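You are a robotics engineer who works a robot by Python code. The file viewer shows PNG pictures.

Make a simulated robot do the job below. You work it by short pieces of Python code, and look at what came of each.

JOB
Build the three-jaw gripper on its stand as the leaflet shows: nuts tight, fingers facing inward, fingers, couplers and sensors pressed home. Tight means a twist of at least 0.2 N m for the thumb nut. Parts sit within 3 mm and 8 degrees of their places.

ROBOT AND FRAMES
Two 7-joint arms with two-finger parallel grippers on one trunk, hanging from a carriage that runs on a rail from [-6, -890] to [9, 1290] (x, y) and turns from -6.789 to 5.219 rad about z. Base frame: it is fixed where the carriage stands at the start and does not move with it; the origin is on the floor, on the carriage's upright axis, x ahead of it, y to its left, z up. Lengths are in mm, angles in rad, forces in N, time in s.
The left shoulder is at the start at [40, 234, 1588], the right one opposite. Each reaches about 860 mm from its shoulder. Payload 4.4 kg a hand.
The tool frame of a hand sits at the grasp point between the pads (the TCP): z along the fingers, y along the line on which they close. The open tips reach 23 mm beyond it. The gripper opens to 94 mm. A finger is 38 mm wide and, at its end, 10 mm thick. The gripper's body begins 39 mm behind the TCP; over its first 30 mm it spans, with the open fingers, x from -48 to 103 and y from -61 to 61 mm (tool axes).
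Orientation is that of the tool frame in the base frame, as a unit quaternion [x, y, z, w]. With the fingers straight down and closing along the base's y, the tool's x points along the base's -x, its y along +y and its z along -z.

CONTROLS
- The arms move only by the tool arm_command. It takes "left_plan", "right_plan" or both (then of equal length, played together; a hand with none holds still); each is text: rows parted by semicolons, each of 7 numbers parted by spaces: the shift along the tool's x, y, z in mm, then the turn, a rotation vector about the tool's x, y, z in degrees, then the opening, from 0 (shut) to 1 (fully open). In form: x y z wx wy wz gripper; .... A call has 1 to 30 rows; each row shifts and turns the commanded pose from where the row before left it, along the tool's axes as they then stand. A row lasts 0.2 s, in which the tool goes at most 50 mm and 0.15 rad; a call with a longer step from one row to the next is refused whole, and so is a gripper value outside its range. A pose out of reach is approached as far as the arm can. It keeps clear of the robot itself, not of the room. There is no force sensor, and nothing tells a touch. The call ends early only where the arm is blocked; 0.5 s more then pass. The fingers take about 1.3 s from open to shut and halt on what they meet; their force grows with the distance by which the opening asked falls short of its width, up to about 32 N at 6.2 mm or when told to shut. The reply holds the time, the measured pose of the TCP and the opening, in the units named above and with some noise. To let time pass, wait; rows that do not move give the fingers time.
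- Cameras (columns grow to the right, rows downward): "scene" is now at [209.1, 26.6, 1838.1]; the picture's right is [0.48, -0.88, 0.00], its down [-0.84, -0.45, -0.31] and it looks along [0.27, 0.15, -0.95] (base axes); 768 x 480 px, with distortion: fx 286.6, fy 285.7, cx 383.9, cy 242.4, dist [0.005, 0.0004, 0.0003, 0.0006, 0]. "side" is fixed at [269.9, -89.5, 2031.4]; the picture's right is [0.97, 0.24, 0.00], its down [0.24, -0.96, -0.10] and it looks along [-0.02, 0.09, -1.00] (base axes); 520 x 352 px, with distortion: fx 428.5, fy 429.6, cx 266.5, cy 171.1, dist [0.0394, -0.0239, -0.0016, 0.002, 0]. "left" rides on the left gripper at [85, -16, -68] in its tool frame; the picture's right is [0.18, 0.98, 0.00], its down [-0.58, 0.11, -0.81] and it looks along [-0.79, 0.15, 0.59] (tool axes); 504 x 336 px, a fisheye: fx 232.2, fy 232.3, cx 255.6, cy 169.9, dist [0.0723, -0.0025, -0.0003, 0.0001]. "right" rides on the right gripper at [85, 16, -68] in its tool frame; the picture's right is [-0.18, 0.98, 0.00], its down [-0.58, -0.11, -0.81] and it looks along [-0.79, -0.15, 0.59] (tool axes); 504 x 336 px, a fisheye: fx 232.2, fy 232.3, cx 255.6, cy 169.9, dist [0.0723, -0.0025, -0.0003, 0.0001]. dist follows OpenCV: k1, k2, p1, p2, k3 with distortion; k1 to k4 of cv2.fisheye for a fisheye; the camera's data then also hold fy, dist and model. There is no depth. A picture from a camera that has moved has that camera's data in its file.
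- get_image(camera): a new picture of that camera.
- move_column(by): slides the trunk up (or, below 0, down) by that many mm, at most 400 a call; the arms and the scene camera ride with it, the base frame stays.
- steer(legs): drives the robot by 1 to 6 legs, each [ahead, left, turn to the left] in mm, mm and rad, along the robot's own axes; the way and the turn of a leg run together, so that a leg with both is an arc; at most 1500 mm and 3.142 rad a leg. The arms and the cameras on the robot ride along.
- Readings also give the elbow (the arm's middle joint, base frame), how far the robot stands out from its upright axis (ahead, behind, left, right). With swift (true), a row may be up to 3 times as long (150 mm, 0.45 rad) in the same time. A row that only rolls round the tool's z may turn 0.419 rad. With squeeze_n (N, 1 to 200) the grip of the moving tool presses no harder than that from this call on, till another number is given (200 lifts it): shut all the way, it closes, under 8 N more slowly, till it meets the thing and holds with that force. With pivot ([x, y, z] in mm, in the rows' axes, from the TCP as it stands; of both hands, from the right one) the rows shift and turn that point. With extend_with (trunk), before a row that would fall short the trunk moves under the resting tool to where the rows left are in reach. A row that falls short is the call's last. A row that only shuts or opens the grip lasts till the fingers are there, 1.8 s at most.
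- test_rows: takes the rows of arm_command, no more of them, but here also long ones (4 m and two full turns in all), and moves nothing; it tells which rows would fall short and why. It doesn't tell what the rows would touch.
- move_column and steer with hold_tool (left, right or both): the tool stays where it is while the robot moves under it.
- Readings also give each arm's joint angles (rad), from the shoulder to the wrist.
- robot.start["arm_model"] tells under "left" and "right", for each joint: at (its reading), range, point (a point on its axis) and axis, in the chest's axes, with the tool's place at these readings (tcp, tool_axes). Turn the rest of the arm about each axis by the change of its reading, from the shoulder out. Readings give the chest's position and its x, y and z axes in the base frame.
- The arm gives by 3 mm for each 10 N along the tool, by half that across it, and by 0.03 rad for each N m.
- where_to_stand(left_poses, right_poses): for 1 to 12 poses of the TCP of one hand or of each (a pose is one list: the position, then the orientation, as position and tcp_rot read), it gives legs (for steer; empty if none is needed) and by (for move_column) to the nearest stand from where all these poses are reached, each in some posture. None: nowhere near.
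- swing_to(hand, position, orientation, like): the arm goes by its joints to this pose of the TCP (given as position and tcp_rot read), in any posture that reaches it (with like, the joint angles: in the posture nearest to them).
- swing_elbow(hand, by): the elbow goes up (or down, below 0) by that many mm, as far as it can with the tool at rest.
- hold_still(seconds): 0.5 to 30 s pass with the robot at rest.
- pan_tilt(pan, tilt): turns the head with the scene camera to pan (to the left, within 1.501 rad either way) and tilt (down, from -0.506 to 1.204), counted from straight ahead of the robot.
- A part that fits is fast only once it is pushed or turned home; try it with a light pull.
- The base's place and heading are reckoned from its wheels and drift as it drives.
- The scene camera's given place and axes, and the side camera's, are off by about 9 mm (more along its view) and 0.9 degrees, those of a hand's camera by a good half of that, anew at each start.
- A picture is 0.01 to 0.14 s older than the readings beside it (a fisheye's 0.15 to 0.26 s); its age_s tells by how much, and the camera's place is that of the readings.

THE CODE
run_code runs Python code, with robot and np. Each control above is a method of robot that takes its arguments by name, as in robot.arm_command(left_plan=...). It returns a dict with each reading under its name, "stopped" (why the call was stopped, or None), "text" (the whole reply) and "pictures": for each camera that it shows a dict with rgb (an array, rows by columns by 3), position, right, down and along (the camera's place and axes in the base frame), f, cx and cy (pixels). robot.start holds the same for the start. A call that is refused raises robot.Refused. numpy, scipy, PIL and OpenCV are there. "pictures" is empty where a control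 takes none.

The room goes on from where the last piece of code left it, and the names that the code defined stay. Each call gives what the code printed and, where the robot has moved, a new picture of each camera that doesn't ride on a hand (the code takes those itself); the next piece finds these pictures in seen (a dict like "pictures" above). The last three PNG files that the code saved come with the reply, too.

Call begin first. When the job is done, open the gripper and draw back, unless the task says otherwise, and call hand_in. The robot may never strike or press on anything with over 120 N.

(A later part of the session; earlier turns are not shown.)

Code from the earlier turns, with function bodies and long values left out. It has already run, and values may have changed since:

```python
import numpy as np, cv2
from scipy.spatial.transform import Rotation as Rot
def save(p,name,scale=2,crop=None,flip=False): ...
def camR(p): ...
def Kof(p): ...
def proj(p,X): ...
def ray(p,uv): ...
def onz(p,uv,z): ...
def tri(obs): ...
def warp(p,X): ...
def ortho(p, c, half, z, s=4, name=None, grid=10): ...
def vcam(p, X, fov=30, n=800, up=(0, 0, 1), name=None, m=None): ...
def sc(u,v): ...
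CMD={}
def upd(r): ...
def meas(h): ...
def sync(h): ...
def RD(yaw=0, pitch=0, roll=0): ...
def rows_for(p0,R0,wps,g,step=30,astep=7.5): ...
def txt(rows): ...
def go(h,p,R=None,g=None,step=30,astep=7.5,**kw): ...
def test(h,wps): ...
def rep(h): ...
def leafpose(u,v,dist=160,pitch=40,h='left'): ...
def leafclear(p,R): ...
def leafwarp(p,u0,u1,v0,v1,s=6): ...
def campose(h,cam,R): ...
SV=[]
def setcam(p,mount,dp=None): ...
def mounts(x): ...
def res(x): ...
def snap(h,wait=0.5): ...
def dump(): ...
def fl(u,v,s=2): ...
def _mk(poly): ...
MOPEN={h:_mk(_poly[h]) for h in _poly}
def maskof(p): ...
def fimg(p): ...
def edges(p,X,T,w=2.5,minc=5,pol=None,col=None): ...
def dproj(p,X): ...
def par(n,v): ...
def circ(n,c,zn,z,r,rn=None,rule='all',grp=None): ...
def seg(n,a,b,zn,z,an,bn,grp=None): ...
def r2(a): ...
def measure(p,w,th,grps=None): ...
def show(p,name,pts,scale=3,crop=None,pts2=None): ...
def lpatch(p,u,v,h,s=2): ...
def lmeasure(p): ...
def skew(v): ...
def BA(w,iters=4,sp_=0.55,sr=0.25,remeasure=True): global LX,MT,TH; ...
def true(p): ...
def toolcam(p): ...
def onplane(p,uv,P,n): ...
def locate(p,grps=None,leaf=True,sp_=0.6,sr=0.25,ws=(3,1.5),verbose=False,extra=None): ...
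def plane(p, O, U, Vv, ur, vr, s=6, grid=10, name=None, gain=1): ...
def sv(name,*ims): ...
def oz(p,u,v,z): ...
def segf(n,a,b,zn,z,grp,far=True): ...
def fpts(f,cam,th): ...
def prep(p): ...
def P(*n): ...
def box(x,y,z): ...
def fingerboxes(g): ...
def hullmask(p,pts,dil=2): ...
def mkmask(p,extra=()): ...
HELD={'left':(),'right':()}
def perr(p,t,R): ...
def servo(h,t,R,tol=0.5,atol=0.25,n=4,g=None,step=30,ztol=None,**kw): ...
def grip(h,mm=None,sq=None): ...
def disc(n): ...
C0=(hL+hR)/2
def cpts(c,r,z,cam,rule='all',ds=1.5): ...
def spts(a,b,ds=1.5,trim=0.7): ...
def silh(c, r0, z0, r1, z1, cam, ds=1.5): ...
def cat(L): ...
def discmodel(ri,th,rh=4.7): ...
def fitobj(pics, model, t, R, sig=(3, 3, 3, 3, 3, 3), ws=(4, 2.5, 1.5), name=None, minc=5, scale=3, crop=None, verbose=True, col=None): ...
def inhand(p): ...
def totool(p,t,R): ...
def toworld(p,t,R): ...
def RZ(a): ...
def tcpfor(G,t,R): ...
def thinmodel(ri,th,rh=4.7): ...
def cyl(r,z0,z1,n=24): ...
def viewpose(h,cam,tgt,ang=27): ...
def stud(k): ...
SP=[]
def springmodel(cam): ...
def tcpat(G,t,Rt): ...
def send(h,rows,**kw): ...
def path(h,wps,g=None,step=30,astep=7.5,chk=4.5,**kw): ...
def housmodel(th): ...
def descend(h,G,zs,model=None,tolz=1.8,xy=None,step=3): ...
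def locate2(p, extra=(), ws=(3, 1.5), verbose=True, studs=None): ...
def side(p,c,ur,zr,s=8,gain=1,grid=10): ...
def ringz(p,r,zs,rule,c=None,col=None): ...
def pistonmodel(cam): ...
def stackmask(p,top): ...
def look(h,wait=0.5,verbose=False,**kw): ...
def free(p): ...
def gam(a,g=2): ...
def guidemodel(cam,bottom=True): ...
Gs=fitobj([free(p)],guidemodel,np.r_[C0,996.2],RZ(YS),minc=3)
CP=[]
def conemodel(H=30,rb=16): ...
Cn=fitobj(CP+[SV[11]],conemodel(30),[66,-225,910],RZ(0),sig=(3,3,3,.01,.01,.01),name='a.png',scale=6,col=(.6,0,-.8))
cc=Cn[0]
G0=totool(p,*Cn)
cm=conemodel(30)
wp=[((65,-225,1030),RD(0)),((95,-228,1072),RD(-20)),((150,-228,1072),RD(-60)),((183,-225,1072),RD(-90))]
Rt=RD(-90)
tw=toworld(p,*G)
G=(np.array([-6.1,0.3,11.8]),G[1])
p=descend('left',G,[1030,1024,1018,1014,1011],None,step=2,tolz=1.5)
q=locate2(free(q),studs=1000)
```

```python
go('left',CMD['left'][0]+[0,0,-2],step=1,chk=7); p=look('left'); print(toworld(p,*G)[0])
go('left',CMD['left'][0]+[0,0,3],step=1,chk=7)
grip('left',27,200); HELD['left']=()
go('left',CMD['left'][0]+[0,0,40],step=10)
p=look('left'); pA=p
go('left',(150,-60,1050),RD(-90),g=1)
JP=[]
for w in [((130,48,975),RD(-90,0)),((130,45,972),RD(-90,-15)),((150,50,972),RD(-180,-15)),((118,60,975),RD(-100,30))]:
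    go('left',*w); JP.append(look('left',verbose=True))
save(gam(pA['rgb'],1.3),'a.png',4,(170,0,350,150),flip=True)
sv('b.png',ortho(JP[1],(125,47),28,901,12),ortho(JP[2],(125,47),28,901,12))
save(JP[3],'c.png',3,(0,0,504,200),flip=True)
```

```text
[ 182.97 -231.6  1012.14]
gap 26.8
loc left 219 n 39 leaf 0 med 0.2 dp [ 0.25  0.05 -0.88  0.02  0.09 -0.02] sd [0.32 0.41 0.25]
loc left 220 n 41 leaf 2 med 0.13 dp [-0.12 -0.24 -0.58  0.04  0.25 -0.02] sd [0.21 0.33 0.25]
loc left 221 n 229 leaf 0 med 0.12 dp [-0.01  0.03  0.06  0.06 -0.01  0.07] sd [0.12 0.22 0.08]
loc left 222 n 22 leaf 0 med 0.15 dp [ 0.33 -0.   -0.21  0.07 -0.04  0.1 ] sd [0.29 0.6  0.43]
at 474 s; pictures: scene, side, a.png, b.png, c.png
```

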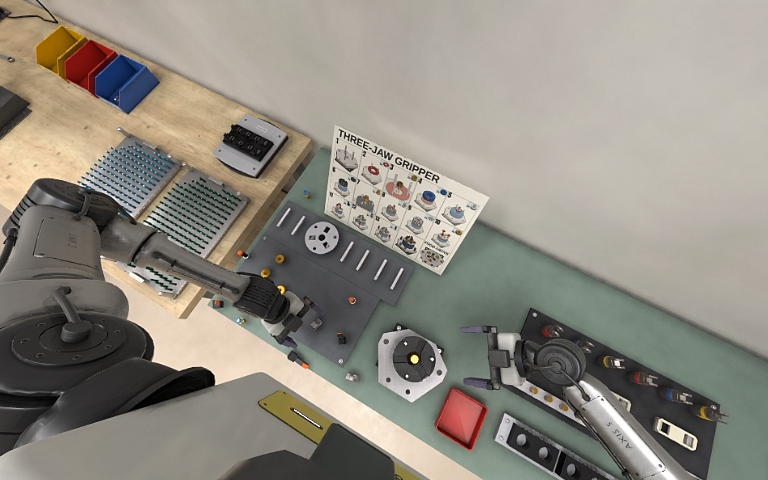

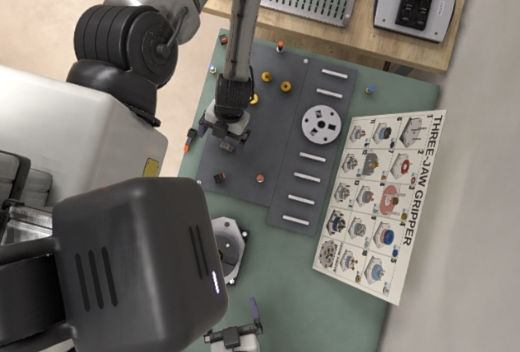

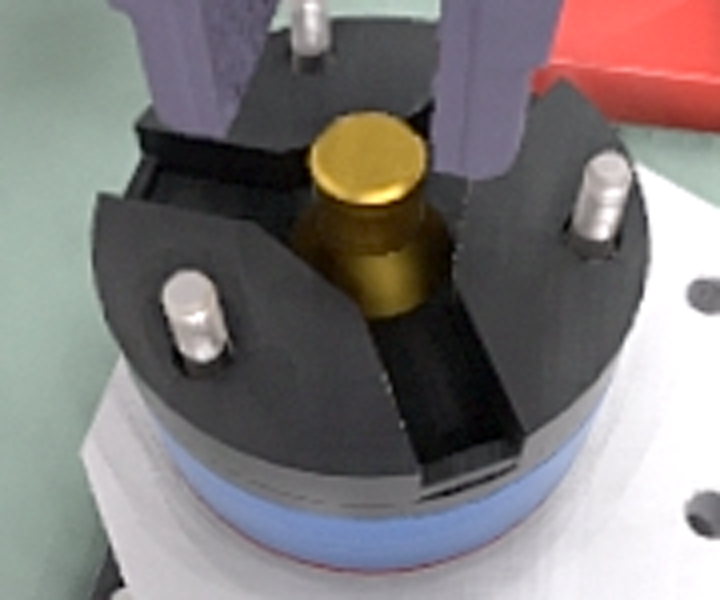

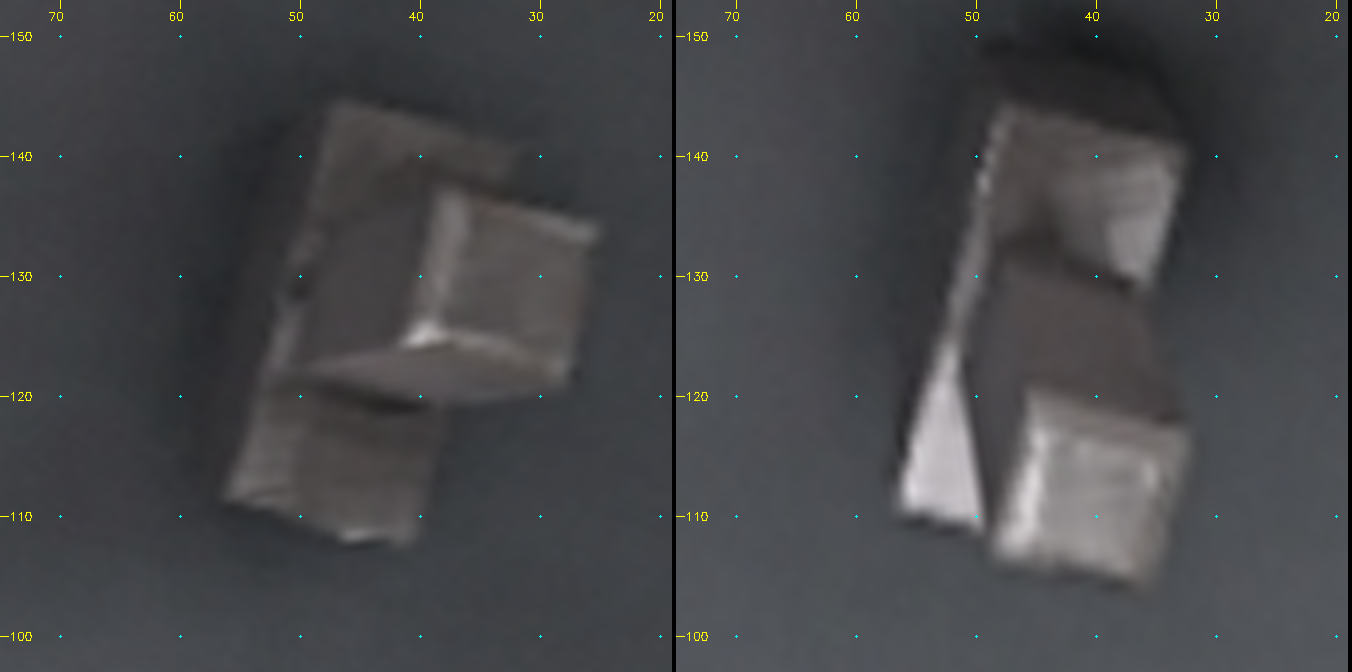

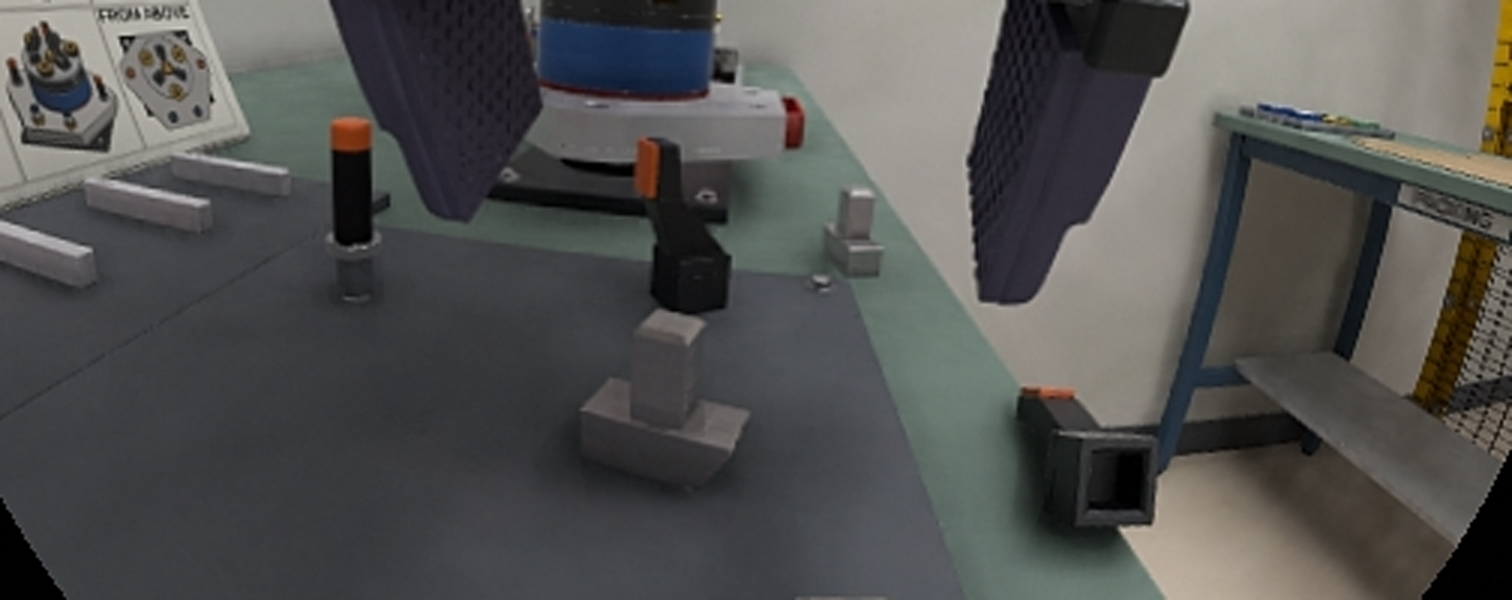

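```python
ax=np.array([np.cos(np.radians(165.8)),np.sin(np.radians(165.8)),0]);ay=np.cross((0,0,1),ax)
cj=np.array([125.8,44.3,0])
A=plane(JP[3],cj-ay*7.9,ax,(0,0,1),(-25,25),(880,930),12,grid=5,gain=1.3)
B=plane(JP[3],cj-ay*6,ax,(0,0,1),(-25,25),(880,930),12,grid=5,gain=1.3)
sv('a.png',A,B)
go('left',(120,90,990),RD(-100,0))
J2=[]
for w in [((100,125,975),RD(-90,-10)),((100,125,975),RD(-170,0)),((100,125,975),RD(-170,28))]:
    go('left',*w); J2.append(look('left',verbose=True))
sv('b.png',ortho(J2[0],(97,122),28,901,10),side(J2[2],(97,122),(-30,30),(875,930),10,gain=1.2),ortho(SV[11],(55,-115),28,893,10))
save(CP[2],'c.png',8,(320,80,400,150),flip=True)
```

```text
loc left 223 n 136 leaf 1 med 0.19 dp [ 0.7  -0.08 -0.76  0.07  0.16  0.03] sd [0.09 0.12 0.2 ]
loc left 224 n 222 leaf 0 med 0.14 dp [ 0.21  0.36  0.24 -0.16  0.03 -0.57] sd [0.14 0.12 0.13]
loc left 225 n 172 leaf 0 med 0.26 dp [ 0.05  1.21  0.19  0.09 -0.35 -0.  ] sd [0.24 0.11 0.2 ]
at 482 s; pictures: scene, side, a.png, b.png, c.png
```

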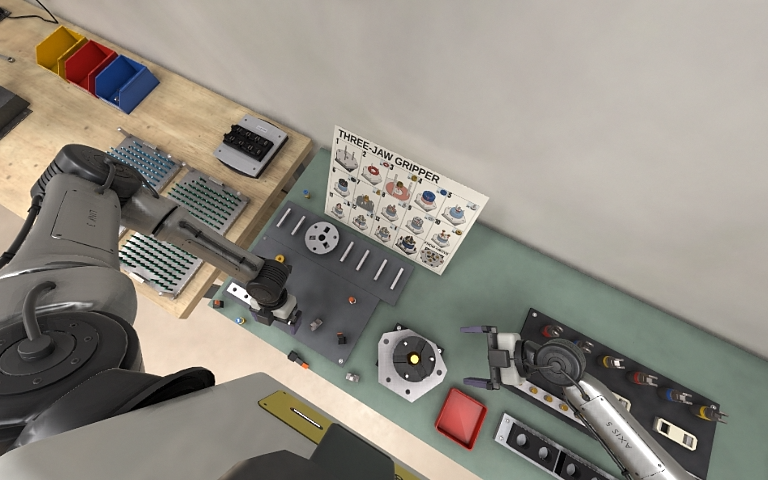

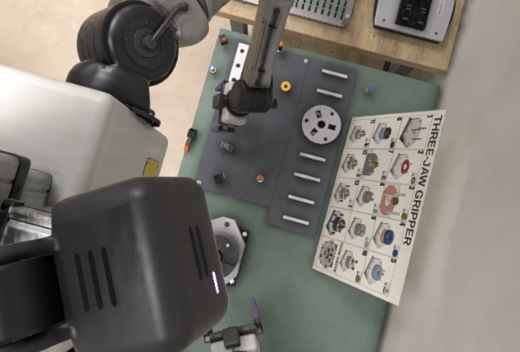

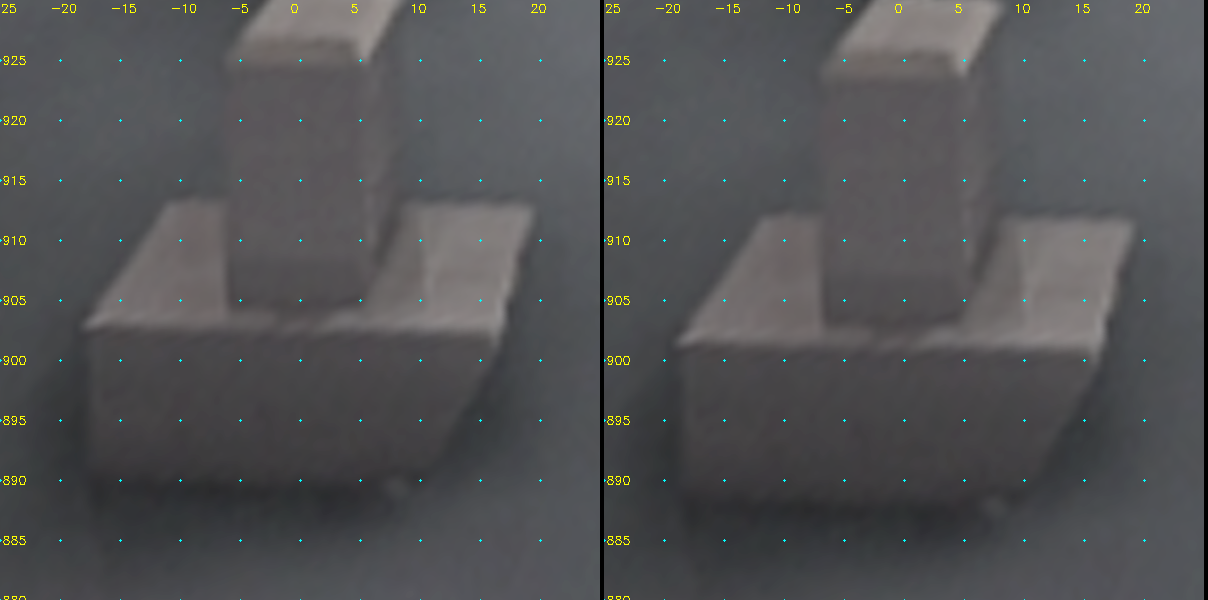

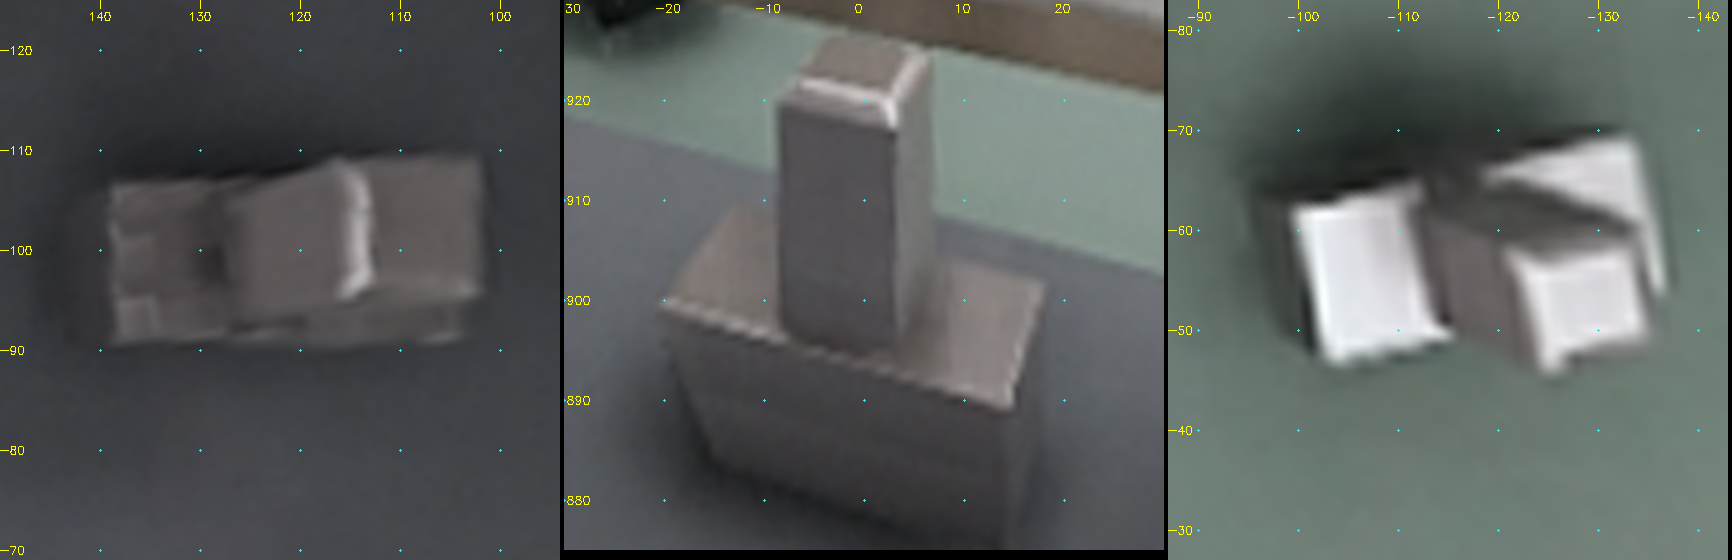

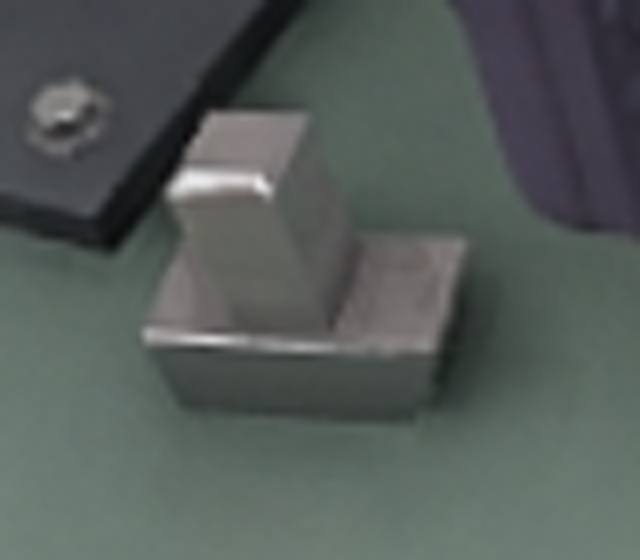

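```python
from scipy.spatial import ConvexHull
def solid(parts,ds=1.0,skip=None):
    EQ=[];X=[];T=[]
    for V in parts:
        V=np.array(V,float);H=ConvexHull(V);EQ.append(np.unique(H.equations.round(6),axis=0))
        for i,s in enumerate(H.simplices):
            for k,j in enumerate(H.neighbors[i]):
                if j>i and H.equations[i,:3]@H.equations[j,:3]<0.95:
                    a,b=V[np.delete(s,k)]
                    if np.linalg.norm(a-b)>2.5:
                        x,t=spts(a,b,ds,0.9);X.append(x);T.append(t)
    X=np.concatenate(X);T=np.concatenate(T)
    if skip is not None: k=~skip(X);X,T=X[k],T[k]
    def m(cam):
        d=cam-X;d/=np.linalg.norm(d,axis=1)[:,None];vis=np.ones(len(X),bool)
        for E in EQ:
            a=X@E[:,:3].T+E[:,3]+0.03;b=d@E[:,:3].T
            with np.errstate(divide='ignore',invalid='ignore'): t=-a/b
            lo=np.where(b<0,t,-1e9).max(1);hi=np.where(b>0,t,1e9).min(1)
            vis&=~(np.maximum(lo,0.0)<hi)
        return X[vis],T[vis]
    m.parts=parts
    return m
def prism(prof,w): return [(x,s*w,z) for x,z in prof for s in(-1,1)]
def jawm(px=0,H=37,hb=13.4):
    post=list(box((px-6,px+6),(-6,6),(hb,H-1.5)))+list(box((px-4.8,px+4.8),(-4.8,4.8),(H,)))
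    return solid([prism([(-17.3,0),(10.3,0),(17.3,hb),(-17.3,hb)],7.9),post])
jm=jawm()
for p in (SV[9],SV[16],SV[11]): p.setdefault('gmask',MOPEN['left'])
JS={1:(JP+[SP[0]],(125.8,44.3,887.9),165.8),2:(J2+[SV[9]],(99.5,121.3,887.9),-90),3:([CP[2],SV[11],SP[2],SP[0]],(57.5,-117.5,880.3),-78)}
JW={}
for k,(ps,t,a) in JS.items():
    ps=[free(p) for p in ps]
    print(k); fitobj(ps,jm,t,RZ(a+180),sig=(2,2,.3,.01,.01,4),minc=3,ws=(3,2,1.2))
    JW[k]=fitobj(ps,jm,t,RZ(a),sig=(2,2,.3,.01,.01,4),minc=3,ws=(3,2,1.2),name='abc'[k-1]+'.png',scale=7)
```

```text
1
fit t [126.51  44.38 888.59] drot [-0.    0.   -0.17] n 1237 med 0.41 sd [0.03 0.03 0.05] [0.01 0.01 0.15]
fit t [126.35  44.41 888.57] drot [-0.    0.   -0.04] n 1250 med 0.42 sd [0.03 0.03 0.05] [0.01 0.01 0.14]
2
fit t [ 99.04 122.02 888.61] drot [-0.    0.    1.04] n 1046 med 0.28 sd [0.02 0.03 0.04] [0.01 0.01 0.14]
fit t [ 99.03 121.93 888.5 ] drot [-0.    0.    1.24] n 1121 med 0.30 sd [0.03 0.03 0.04] [0.01 0.01 0.14]
3
fit t [  58.09 -117.25  880.1 ] drot [-0.    0.    0.16] n 1013 med 0.37 sd [0.03 0.04 0.04] [0.01 0.01 0.2 ]
fit t [  58.11 -117.41  880.21] drot [-0.   -0.    0.19] n 1072 med 0.34 sd [0.03 0.04 0.04] [0.01 0.01 0.17]
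at 482 s; pictures: b.png, c.png
```

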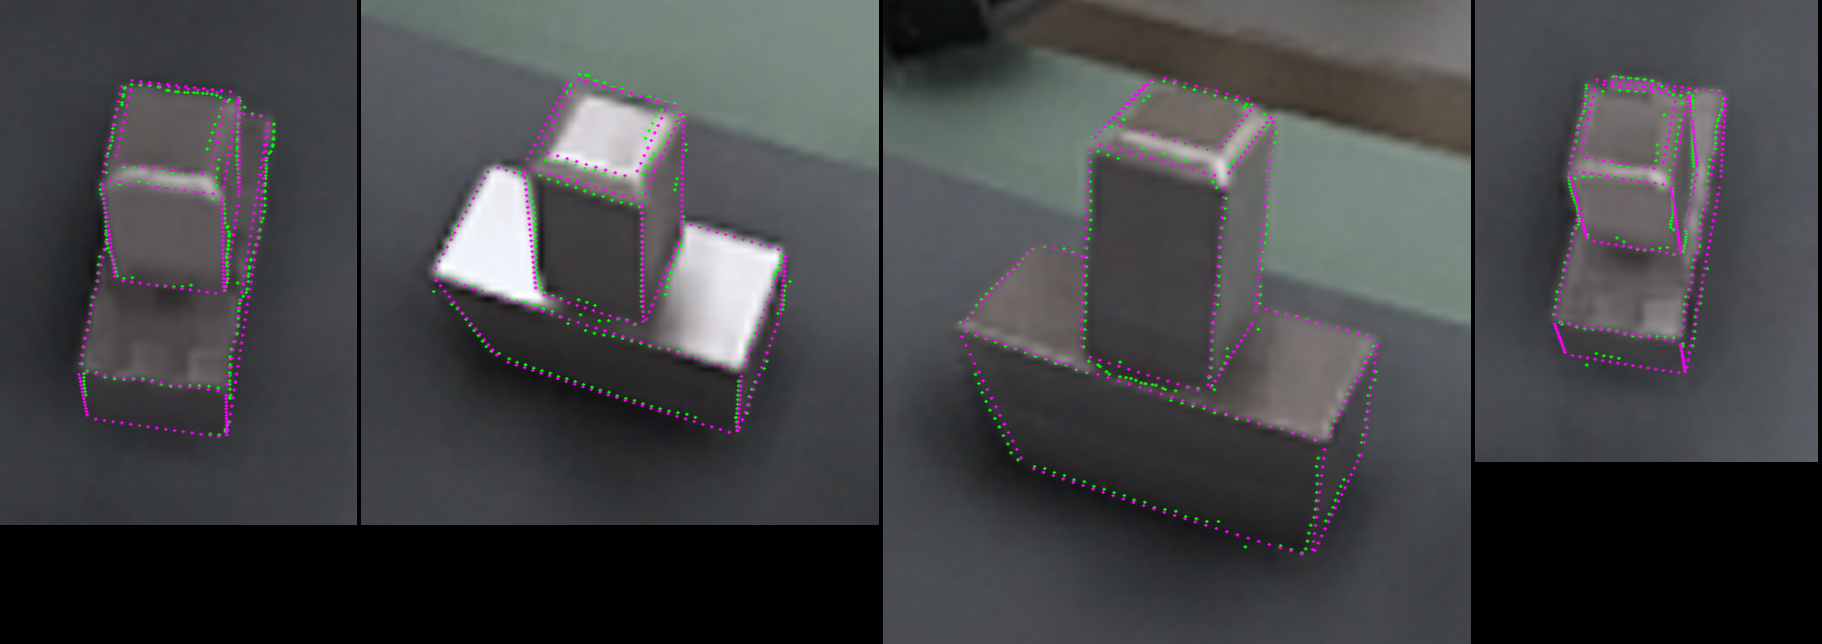

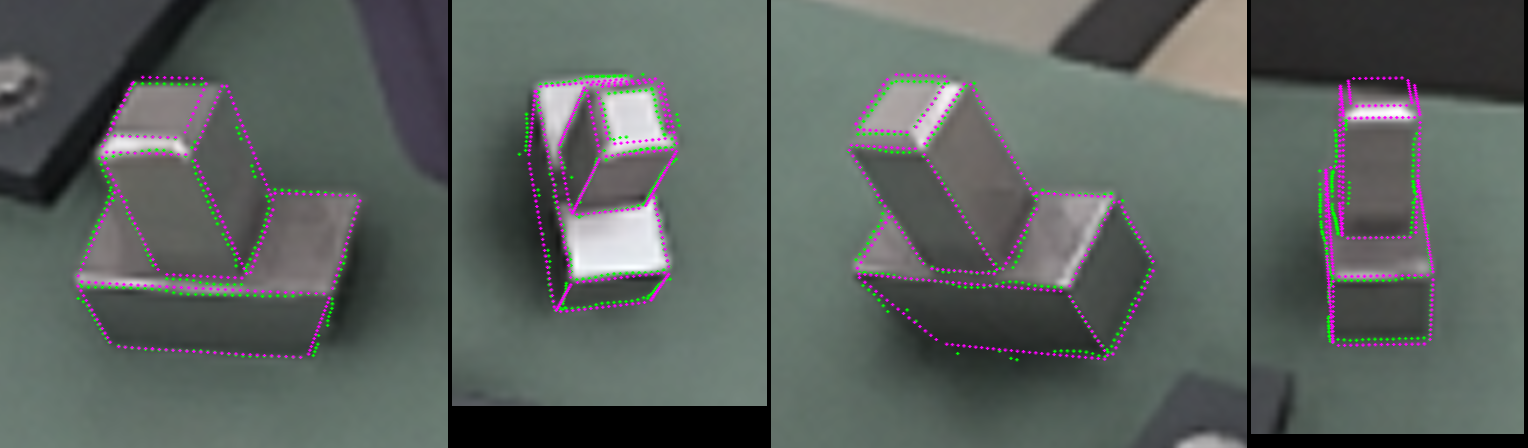

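```python
def yawof(R): v=R.apply([1,0,0]); return np.degrees(np.arctan2(v[1],v[0]))
def u2(a): return np.array([np.cos(np.radians(a)),np.sin(np.radians(a)),0])
for phi,y in((0,-180),(120,-60),(240,60)):
    t=np.r_[C0,0]+35*u2(phi)
    print(phi,test('left',[((150,0,1060),RD(-90)),(t+[0,0,1075],RD((y-90)/2)),(t+[0,0,1075],RD(y)),(t+[0,0,1026],RD(y))]))
def pickjaw(k,yaw):
    t,R=JW[k]; Rt=RD(yaw); c=t-6*u2(yawof(R))
    go('left',(c[0],c[1],t[2]+100),Rt,g=26/94)
    p=servo('left',(c[0],c[1],t[2]+68),Rt,n=2)
    t,R=fitobj(free(p),jm,t,R,sig=(2,2,.2,.01,.01,1),minc=3,ws=(3,2,1.2)); c=t-6*u2(yawof(R))
    p=servo('left',(c[0],c[1],t[2]+44),Rt,n=2,step=6)
    G0=fitobj(inhand(p),jm,*totool(p,t,R),sig=(1.5,1.5,.4,.01,.01,1),minc=3,ws=(3,2,1.2))
    grip('left',0,25)
    go('left',CMD['left'][0]+[0,0,50],step=10)
    p=look('left')
    G=fitobj(inhand(p),jm,G0[0]*[1,0,1],G0[1],sig=(1,.7,.4,.3,.7,.5),minc=3,ws=(2,1.2),name='a.png',scale=7)
    HELD['left']=(G[0]+G[1].apply(box((-18,18),(-8.5,8.5),(0,37))),)
    return G
go('left',(110,80,1000),RD(-180,0))
G=pickjaw(1,yawof(JW[1][1])-360); print(G[1].as_euler('xyz',degrees=True))
```

```text
0 every row is in reach
120 every row is in reach
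240 every row is in reach
 servo left err [ 0.8  -0.68 -1.36] rot [-0.06  0.08  0.1 ] sd [0.19 0.2  0.12]
 servo left err [ 0.34  0.09 -0.32] rot [-0.01  0.04  0.04] sd [0.19 0.2  0.12]
fit t [126.47  44.37 888.6 ] drot [ 0.    0.   -0.78] n 195 med 0.28 sd [0.15 0.04 0.18] [0.01 0.01 0.25]
 servo left err [-0.45  0.43  0.24] rot [-0.06  0.05  0.11] sd [0.19 0.19 0.1 ]
fit t [-5.48  0.16 45.28] drot [ 0.   -0.    0.41] n 246 med 0.34 sd [0.24 0.06 0.23] [0.01 0.01 0.27]
gap 11.5
fit t [-6.12 -0.1  45.04] drot [ 0.06  0.38 -0.39] n 50 med 0.23 sd [0.29 0.16 0.37] [0.29 0.5  0.45]
[ 179.87   -0.41 -179.1 ]
at 492 s; pictures: scene, side, a.png
```

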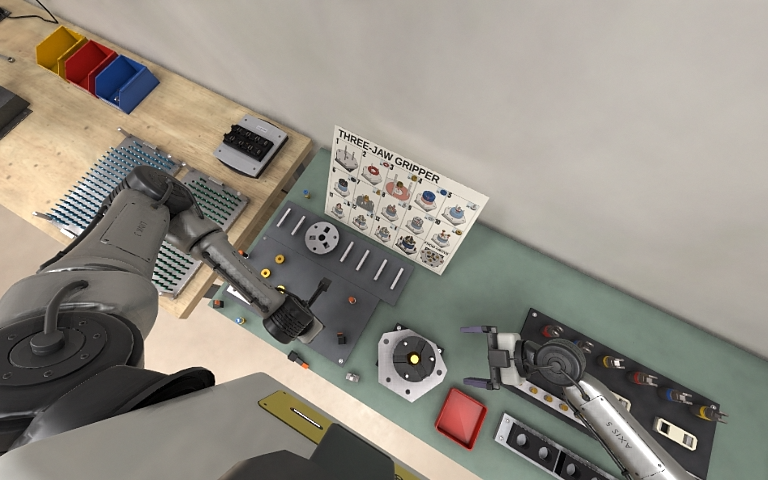

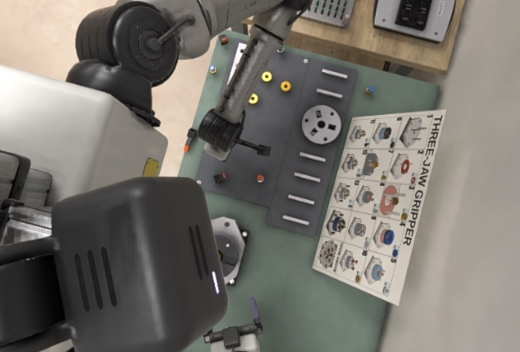

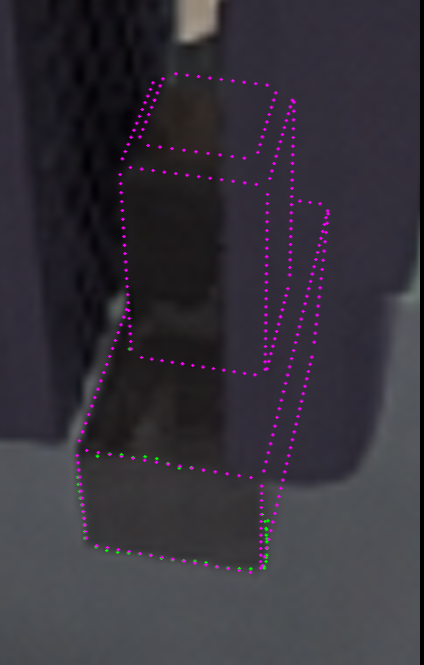

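```python
def masked(p,*hulls):
    q=dict(p); m=p['gmask'].copy()
    for b in HELD[p['hand']]: m|=hullmask(toolcam(p),b)
    for X in hulls: m|=hullmask(p,X,1)
    q['mask']=m; return q
def studhulls(z0): return [np.r_[stud(k),0]+cyl(4.5,z0,1016,8) for k in range(3)]
def conehull(): return np.r_[C0,0]+cyl(10.5,990,1012.5,12)
JPL=[]
def fitguide(p,verbose=True):
    return fitobj(masked(p,conehull(),*studhulls(996),*JPL),guidemodel,*Gs,sig=(1,1,.3,.15,.15,1),minc=3,ws=(2.5,1.5),verbose=verbose)
def jawtarget(Gd,phi,z):
    a=yawof(Gd[1])+phi; return np.r_[Gd[0][:2],z]+29*u2(a),RZ(a+180)
def jawalign(G,phi,z,tol=0.3,n=5):
    for i in range(n):
        p=look('left'); Gd=fitguide(p,False); t,R=jawtarget(Gd,phi,z); tw=toworld(p,*G)
        e=tw[0]-t; el=R.inv().apply(e); a=(tw[1]*R.inv()).as_rotvec()
        print('jaw err (inward,lat,z)',el,'rot',np.degrees(a))
        if (abs(el[1])<tol and abs(el[0])<0.8 and abs(el[2])<1.2 and np.degrees(np.abs(a).max())<0.5) or i==n-1: return p,el
        k=1 if np.abs(e).max()>1.5 else 0.8
        go('left',CMD['left'][0]-k*e,Rot.from_rotvec(-a*0.7)*CMD['left'][1],step=6)
Gs=(np.r_[183.5,-231.5,996.2],RZ(-0.9))
G=(np.array([-5.8,0,45.1]),Rot.from_euler('xyz',[180,0,-179.7],degrees=True))
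go('left',(170,20,1050),RD(-180))
T=tcpfor(G,*jawtarget(Gs,0,1028)); go('left',(T[0][0],-100,1073),T[1]); go('left',*T)
go('left',*tcpfor(G,*jawtarget(Gs,0,1000)),step=8)
p,el=jawalign(G,0,999.5)
q=look('right'); q=locate2(free(q),studs=1000)
sv('a.png',gam(show(p,None,None,4,(170,10,350,170)),1.4),side(q,C0,(-30,55),(975,1045),9))
```

```text
jaw err (inward,lat,z) [ 0.09 -0.    1.37] rot [-0.03  0.01  0.18]
jaw err (inward,lat,z) [ 0.07 -0.06  0.11] rot [-0.04 -0.02  0.21]
loc2 n 78 med 0.14 [ 0.46  0.13 -0.56  0.   -0.19 -0.13] [0.23 0.36 0.25]
at 498 s; pictures: scene, side, a.png
```

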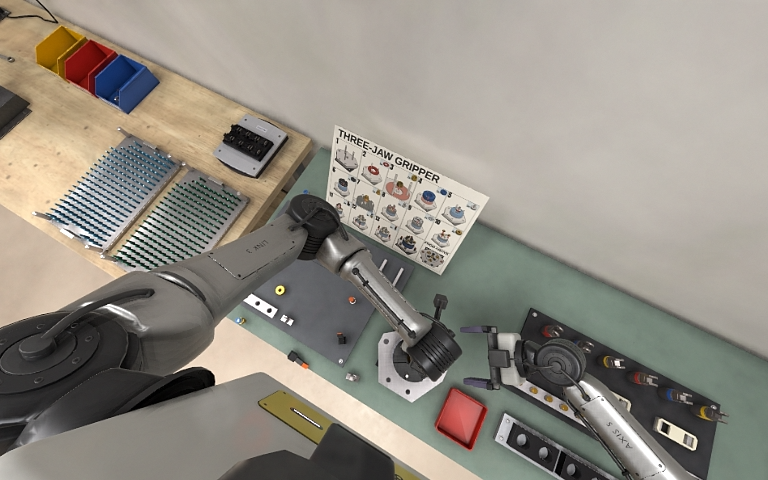

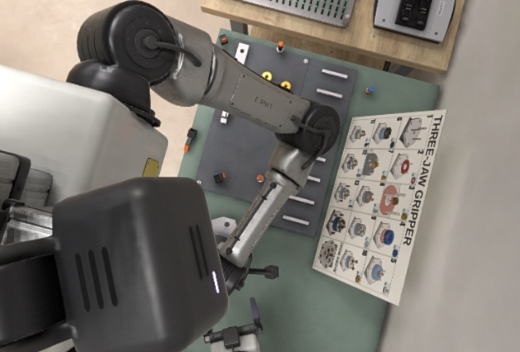

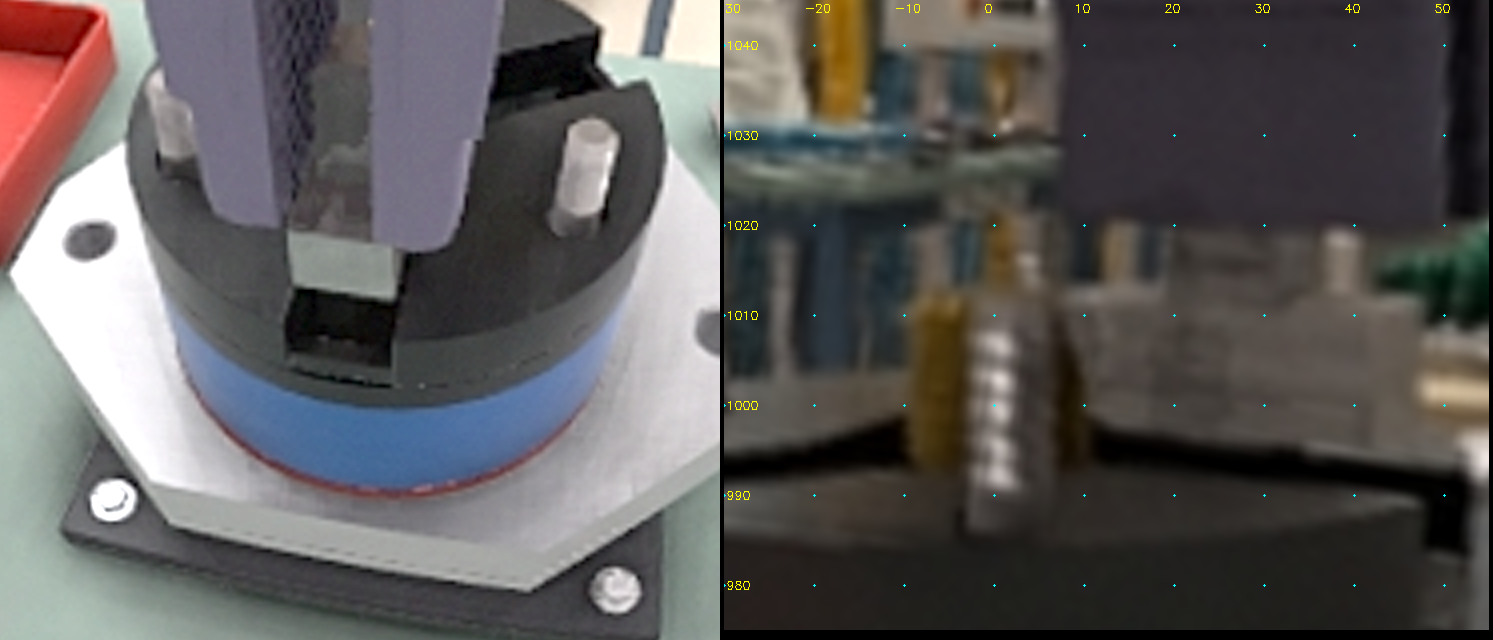

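```python
def jawdown(G,phi):
    p=look('left'); tw=toworld(p,*G); t,R=jawtarget(fitguide(p,False),phi,0)
    for z in (994,988,983,981):
        e=R.inv().apply(tw[0]-t); d=-R.apply([0.6*e[0],0.5*e[1],0]); d[2]=z-tw[0][2]
        go('left',CMD['left'][0]+d,step=1.5,chk=7)
        p=look('left'); tw=toworld(p,*G); t,R=jawtarget(fitguide(p,False),phi,0)
        print('aim',z,R.inv().apply(tw[0]-t))
        if tw[0][2]-z>1.7 and z>982: print('BLOCKED'); return p,False
    return p,tw[0][2]<983.3
p,ok=jawdown(G,0); print(ok)
if ok:
    grip('left',19,200); HELD['left']=()
    go('left',CMD['left'][0]+[0,0,35],step=8); p=look('left')
    J1=fitobj(free(p),jm,*jawtarget(Gs,0,982.2),sig=(1.5,1.5,.3,.01,.01,1),minc=4,ws=(2,1.2)); print(np.linalg.norm(J1[0][:2]-C0))
q=look('right'); q=locate2(free(q),studs=1000)
sv('a.png',gam(show(p,None,None,4,(170,10,350,170)),1.4),side(q,C0,(-30,55),(975,1045),9))
```

```text
aim 994 [  0.09   0.04 994.2 ]
aim 988 [ -1.13   0.16 988.06]
aim 983 [  0.12   0.14 982.3 ]
aim 981 [  0.01   0.17 981.89]
True
gap 19.1
fit t [ 212.52 -232.24  982.02] drot [0.   0.   0.47] n 198 med 0.29 sd [0.19 0.07 0.26] [0.01 0.01 0.29]
29.24839298688969
loc2 n 80 med 0.13 [ 0.43  0.18 -0.57 -0.   -0.17 -0.16] [0.23 0.36 0.25]
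at 509 s; pictures: scene, side, a.png
```

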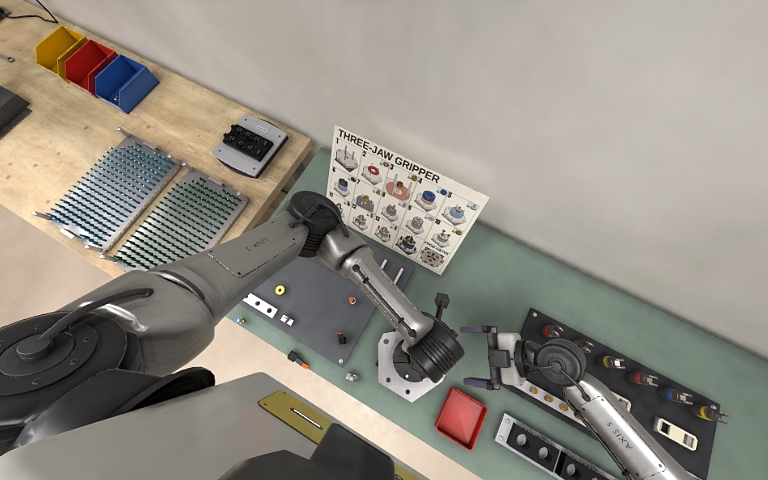

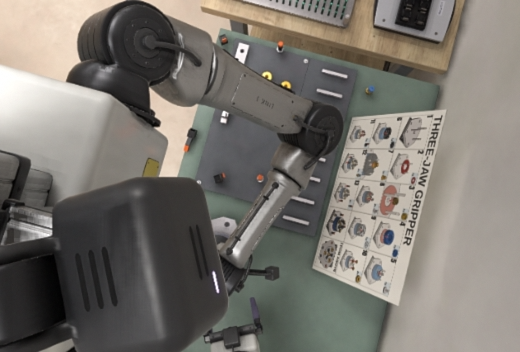

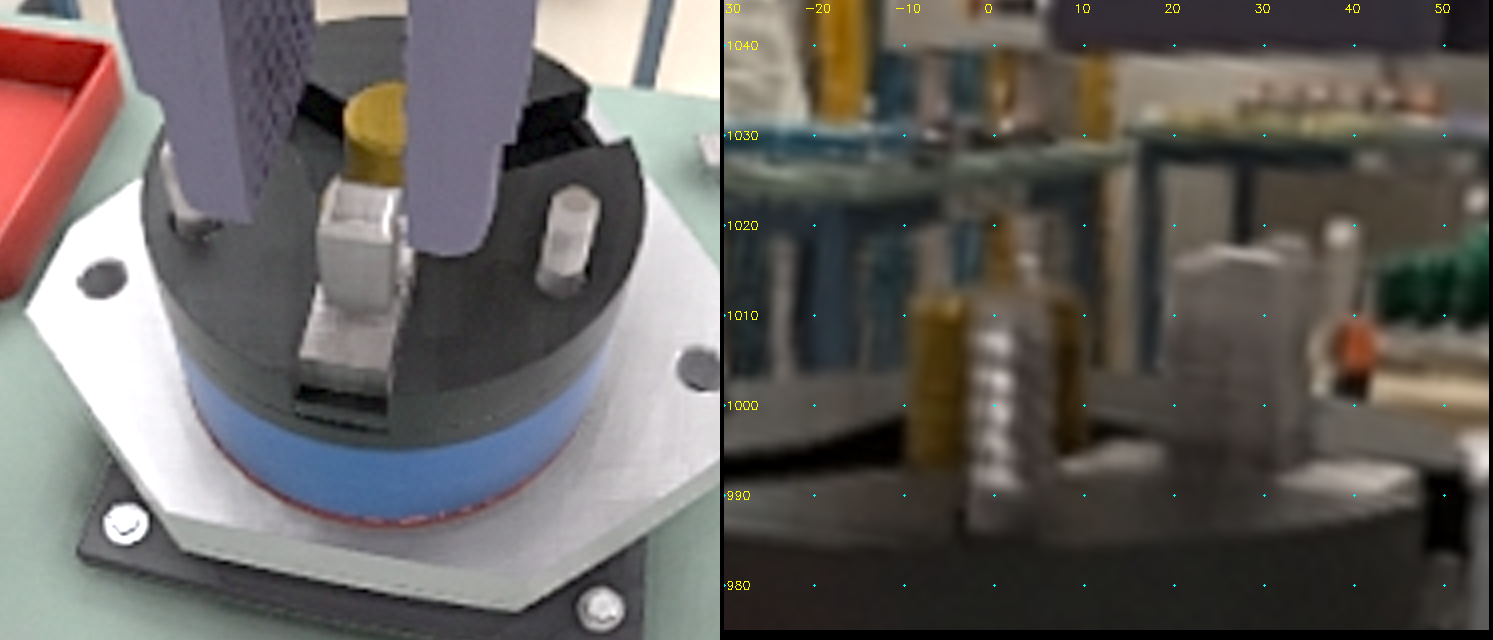

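```python
JPL.append(J1[0]+J1[1].apply(box((-6.5,6.5),(-6.5,6.5),(13,37))))
go('left',CMD['left'][0]+[0,0,12]); go('left',(170,0,1050),RD(-120))
G=pickjaw(2,yawof(JW[2][1]))
G=(np.array([G[0][0],0,G[0][2]]),Rot.from_euler('xyz',[180,0,-179.7],degrees=True))
go('left',(150,50,1050),RD(-75))
T=tcpfor(G,*jawtarget(Gs,120,1028)); go('left',(T[0][0],-100,1073),T[1]); go('left',*T)
go('left',*tcpfor(G,*jawtarget(Gs,120,1000)),step=8)
p,el=jawalign(G,120,999.5)
q=look('right'); q=locate2(free(q),studs=1000)
sv('b.png',gam(show(p,None,None,4,(170,10,350,170)),1.4),side(q,C0,(-45,45),(975,1045),9))
```

```text
servo left err [-0.59  1.12  0.48] rot [-0.14  0.08 -0.07] sd [0.09 0.11 0.19]
 servo left err [ 0.74 -0.73 -0.32] rot [-0.17  0.16 -0.03] sd [0.09 0.11 0.17]
fit t [ 99.17 121.78 888.46] drot [-0.   0.   0.5] n 216 med 0.32 sd [0.05 0.15 0.18] [0.01 0.01 0.25]
 servo left err [-0.58 -0.25  1.39] rot [-0.17  0.12 -0.05] sd [0.08 0.1  0.2 ]
 servo left err [ 0.25 -0.25  0.42] rot [ 0.43 -0.07 -0.13] sd [0.08 0.1  0.2 ]
fit t [-6.38 -0.29 44.95] drot [ 0. -0.  1.] n 238 med 0.31 sd [0.23 0.05 0.24] [0.01 0.01 0.24]
gap 11.6
fit t [-6.94  0.17 44.76] drot [ 0.    0.52 -0.19] n 47 med 0.13 sd [0.28 0.16 0.37] [0.29 0.49 0.45]
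jaw err (inward,lat,z) [ 1.7   0.5  -1.82] rot [ 0.46  0.03 -0.2 ]
jaw err (inward,lat,z) [ 0.52 -0.29  0.31] rot [ 0.   -0.2   0.15]
loc2 n 80 med 0.15 [ 0.38  0.4  -0.67  0.01 -0.15 -0.17] [0.25 0.38 0.25]
at 530 s; pictures: scene, side, a.png, b.png
```

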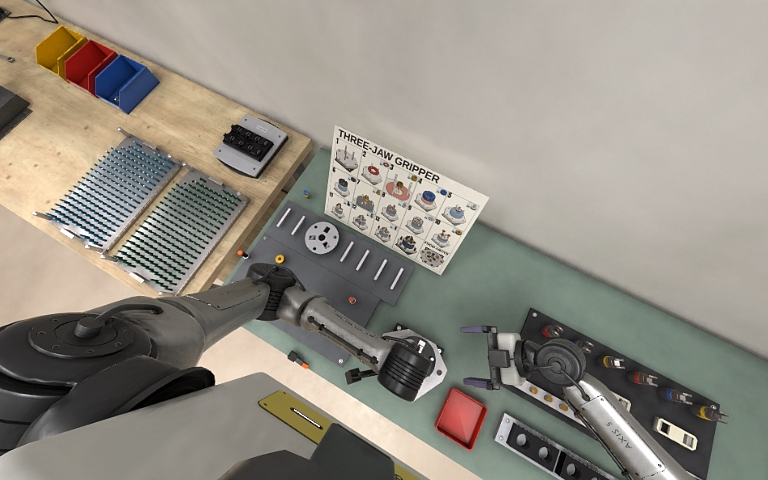

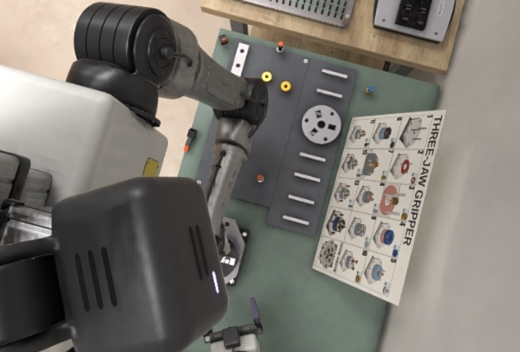

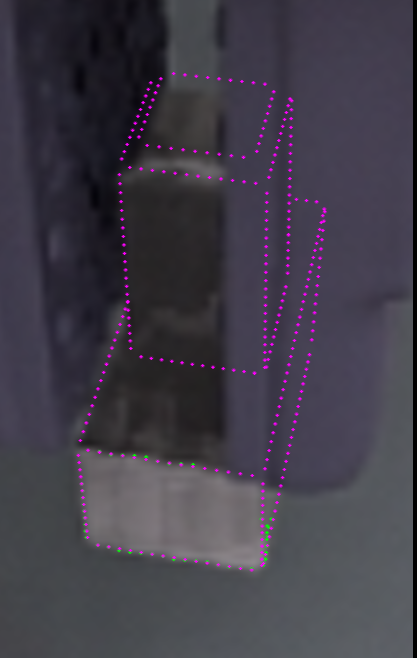

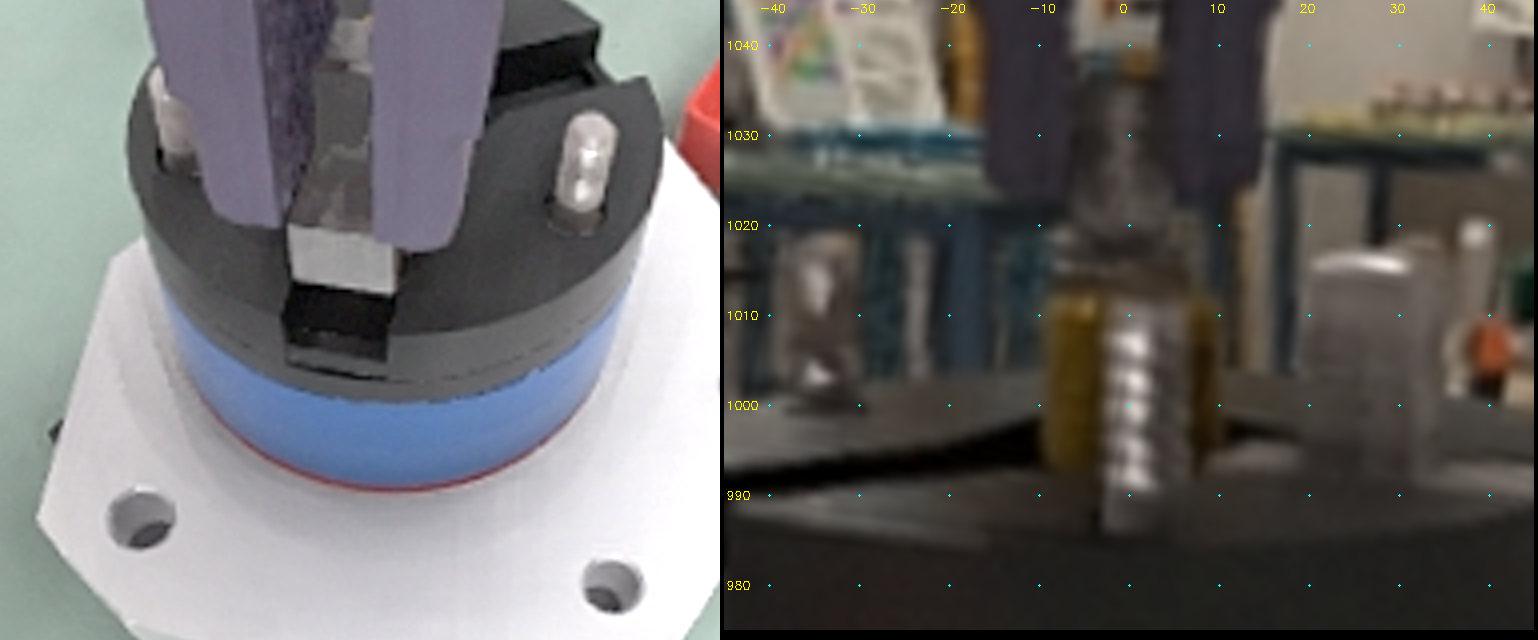

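```python
p,ok=jawdown(G,120); print(ok)
if ok:
    grip('left',19,200); HELD['left']=()
    go('left',CMD['left'][0]+[0,0,35],step=8); p=look('left')
    Jb=fitobj(free(p),jm,*jawtarget(Gs,120,982.2),sig=(1.5,1.5,.3,.01,.01,1),minc=4,ws=(2,1.2)); print(np.linalg.norm(Jb[0][:2]-C0))
q=look('right'); q=locate2(free(q),studs=1000)
sv('a.png',gam(show(p,None,None,4,(170,10,350,170)),1.4),side(q,C0,(-45,45),(975,1045),9))
```

```text
aim 994 [ -0.78   0.49 993.3 ]
aim 988 [ -0.79   0.45 988.92]
aim 983 [  0.72   0.4  986.3 ]
BLOCKED
False
loc2 n 73 med 0.16 [ 0.47  0.3  -0.62 -0.02 -0.13 -0.17] [0.24 0.38 0.25]
at 535 s; pictures: scene, side, a.png
```

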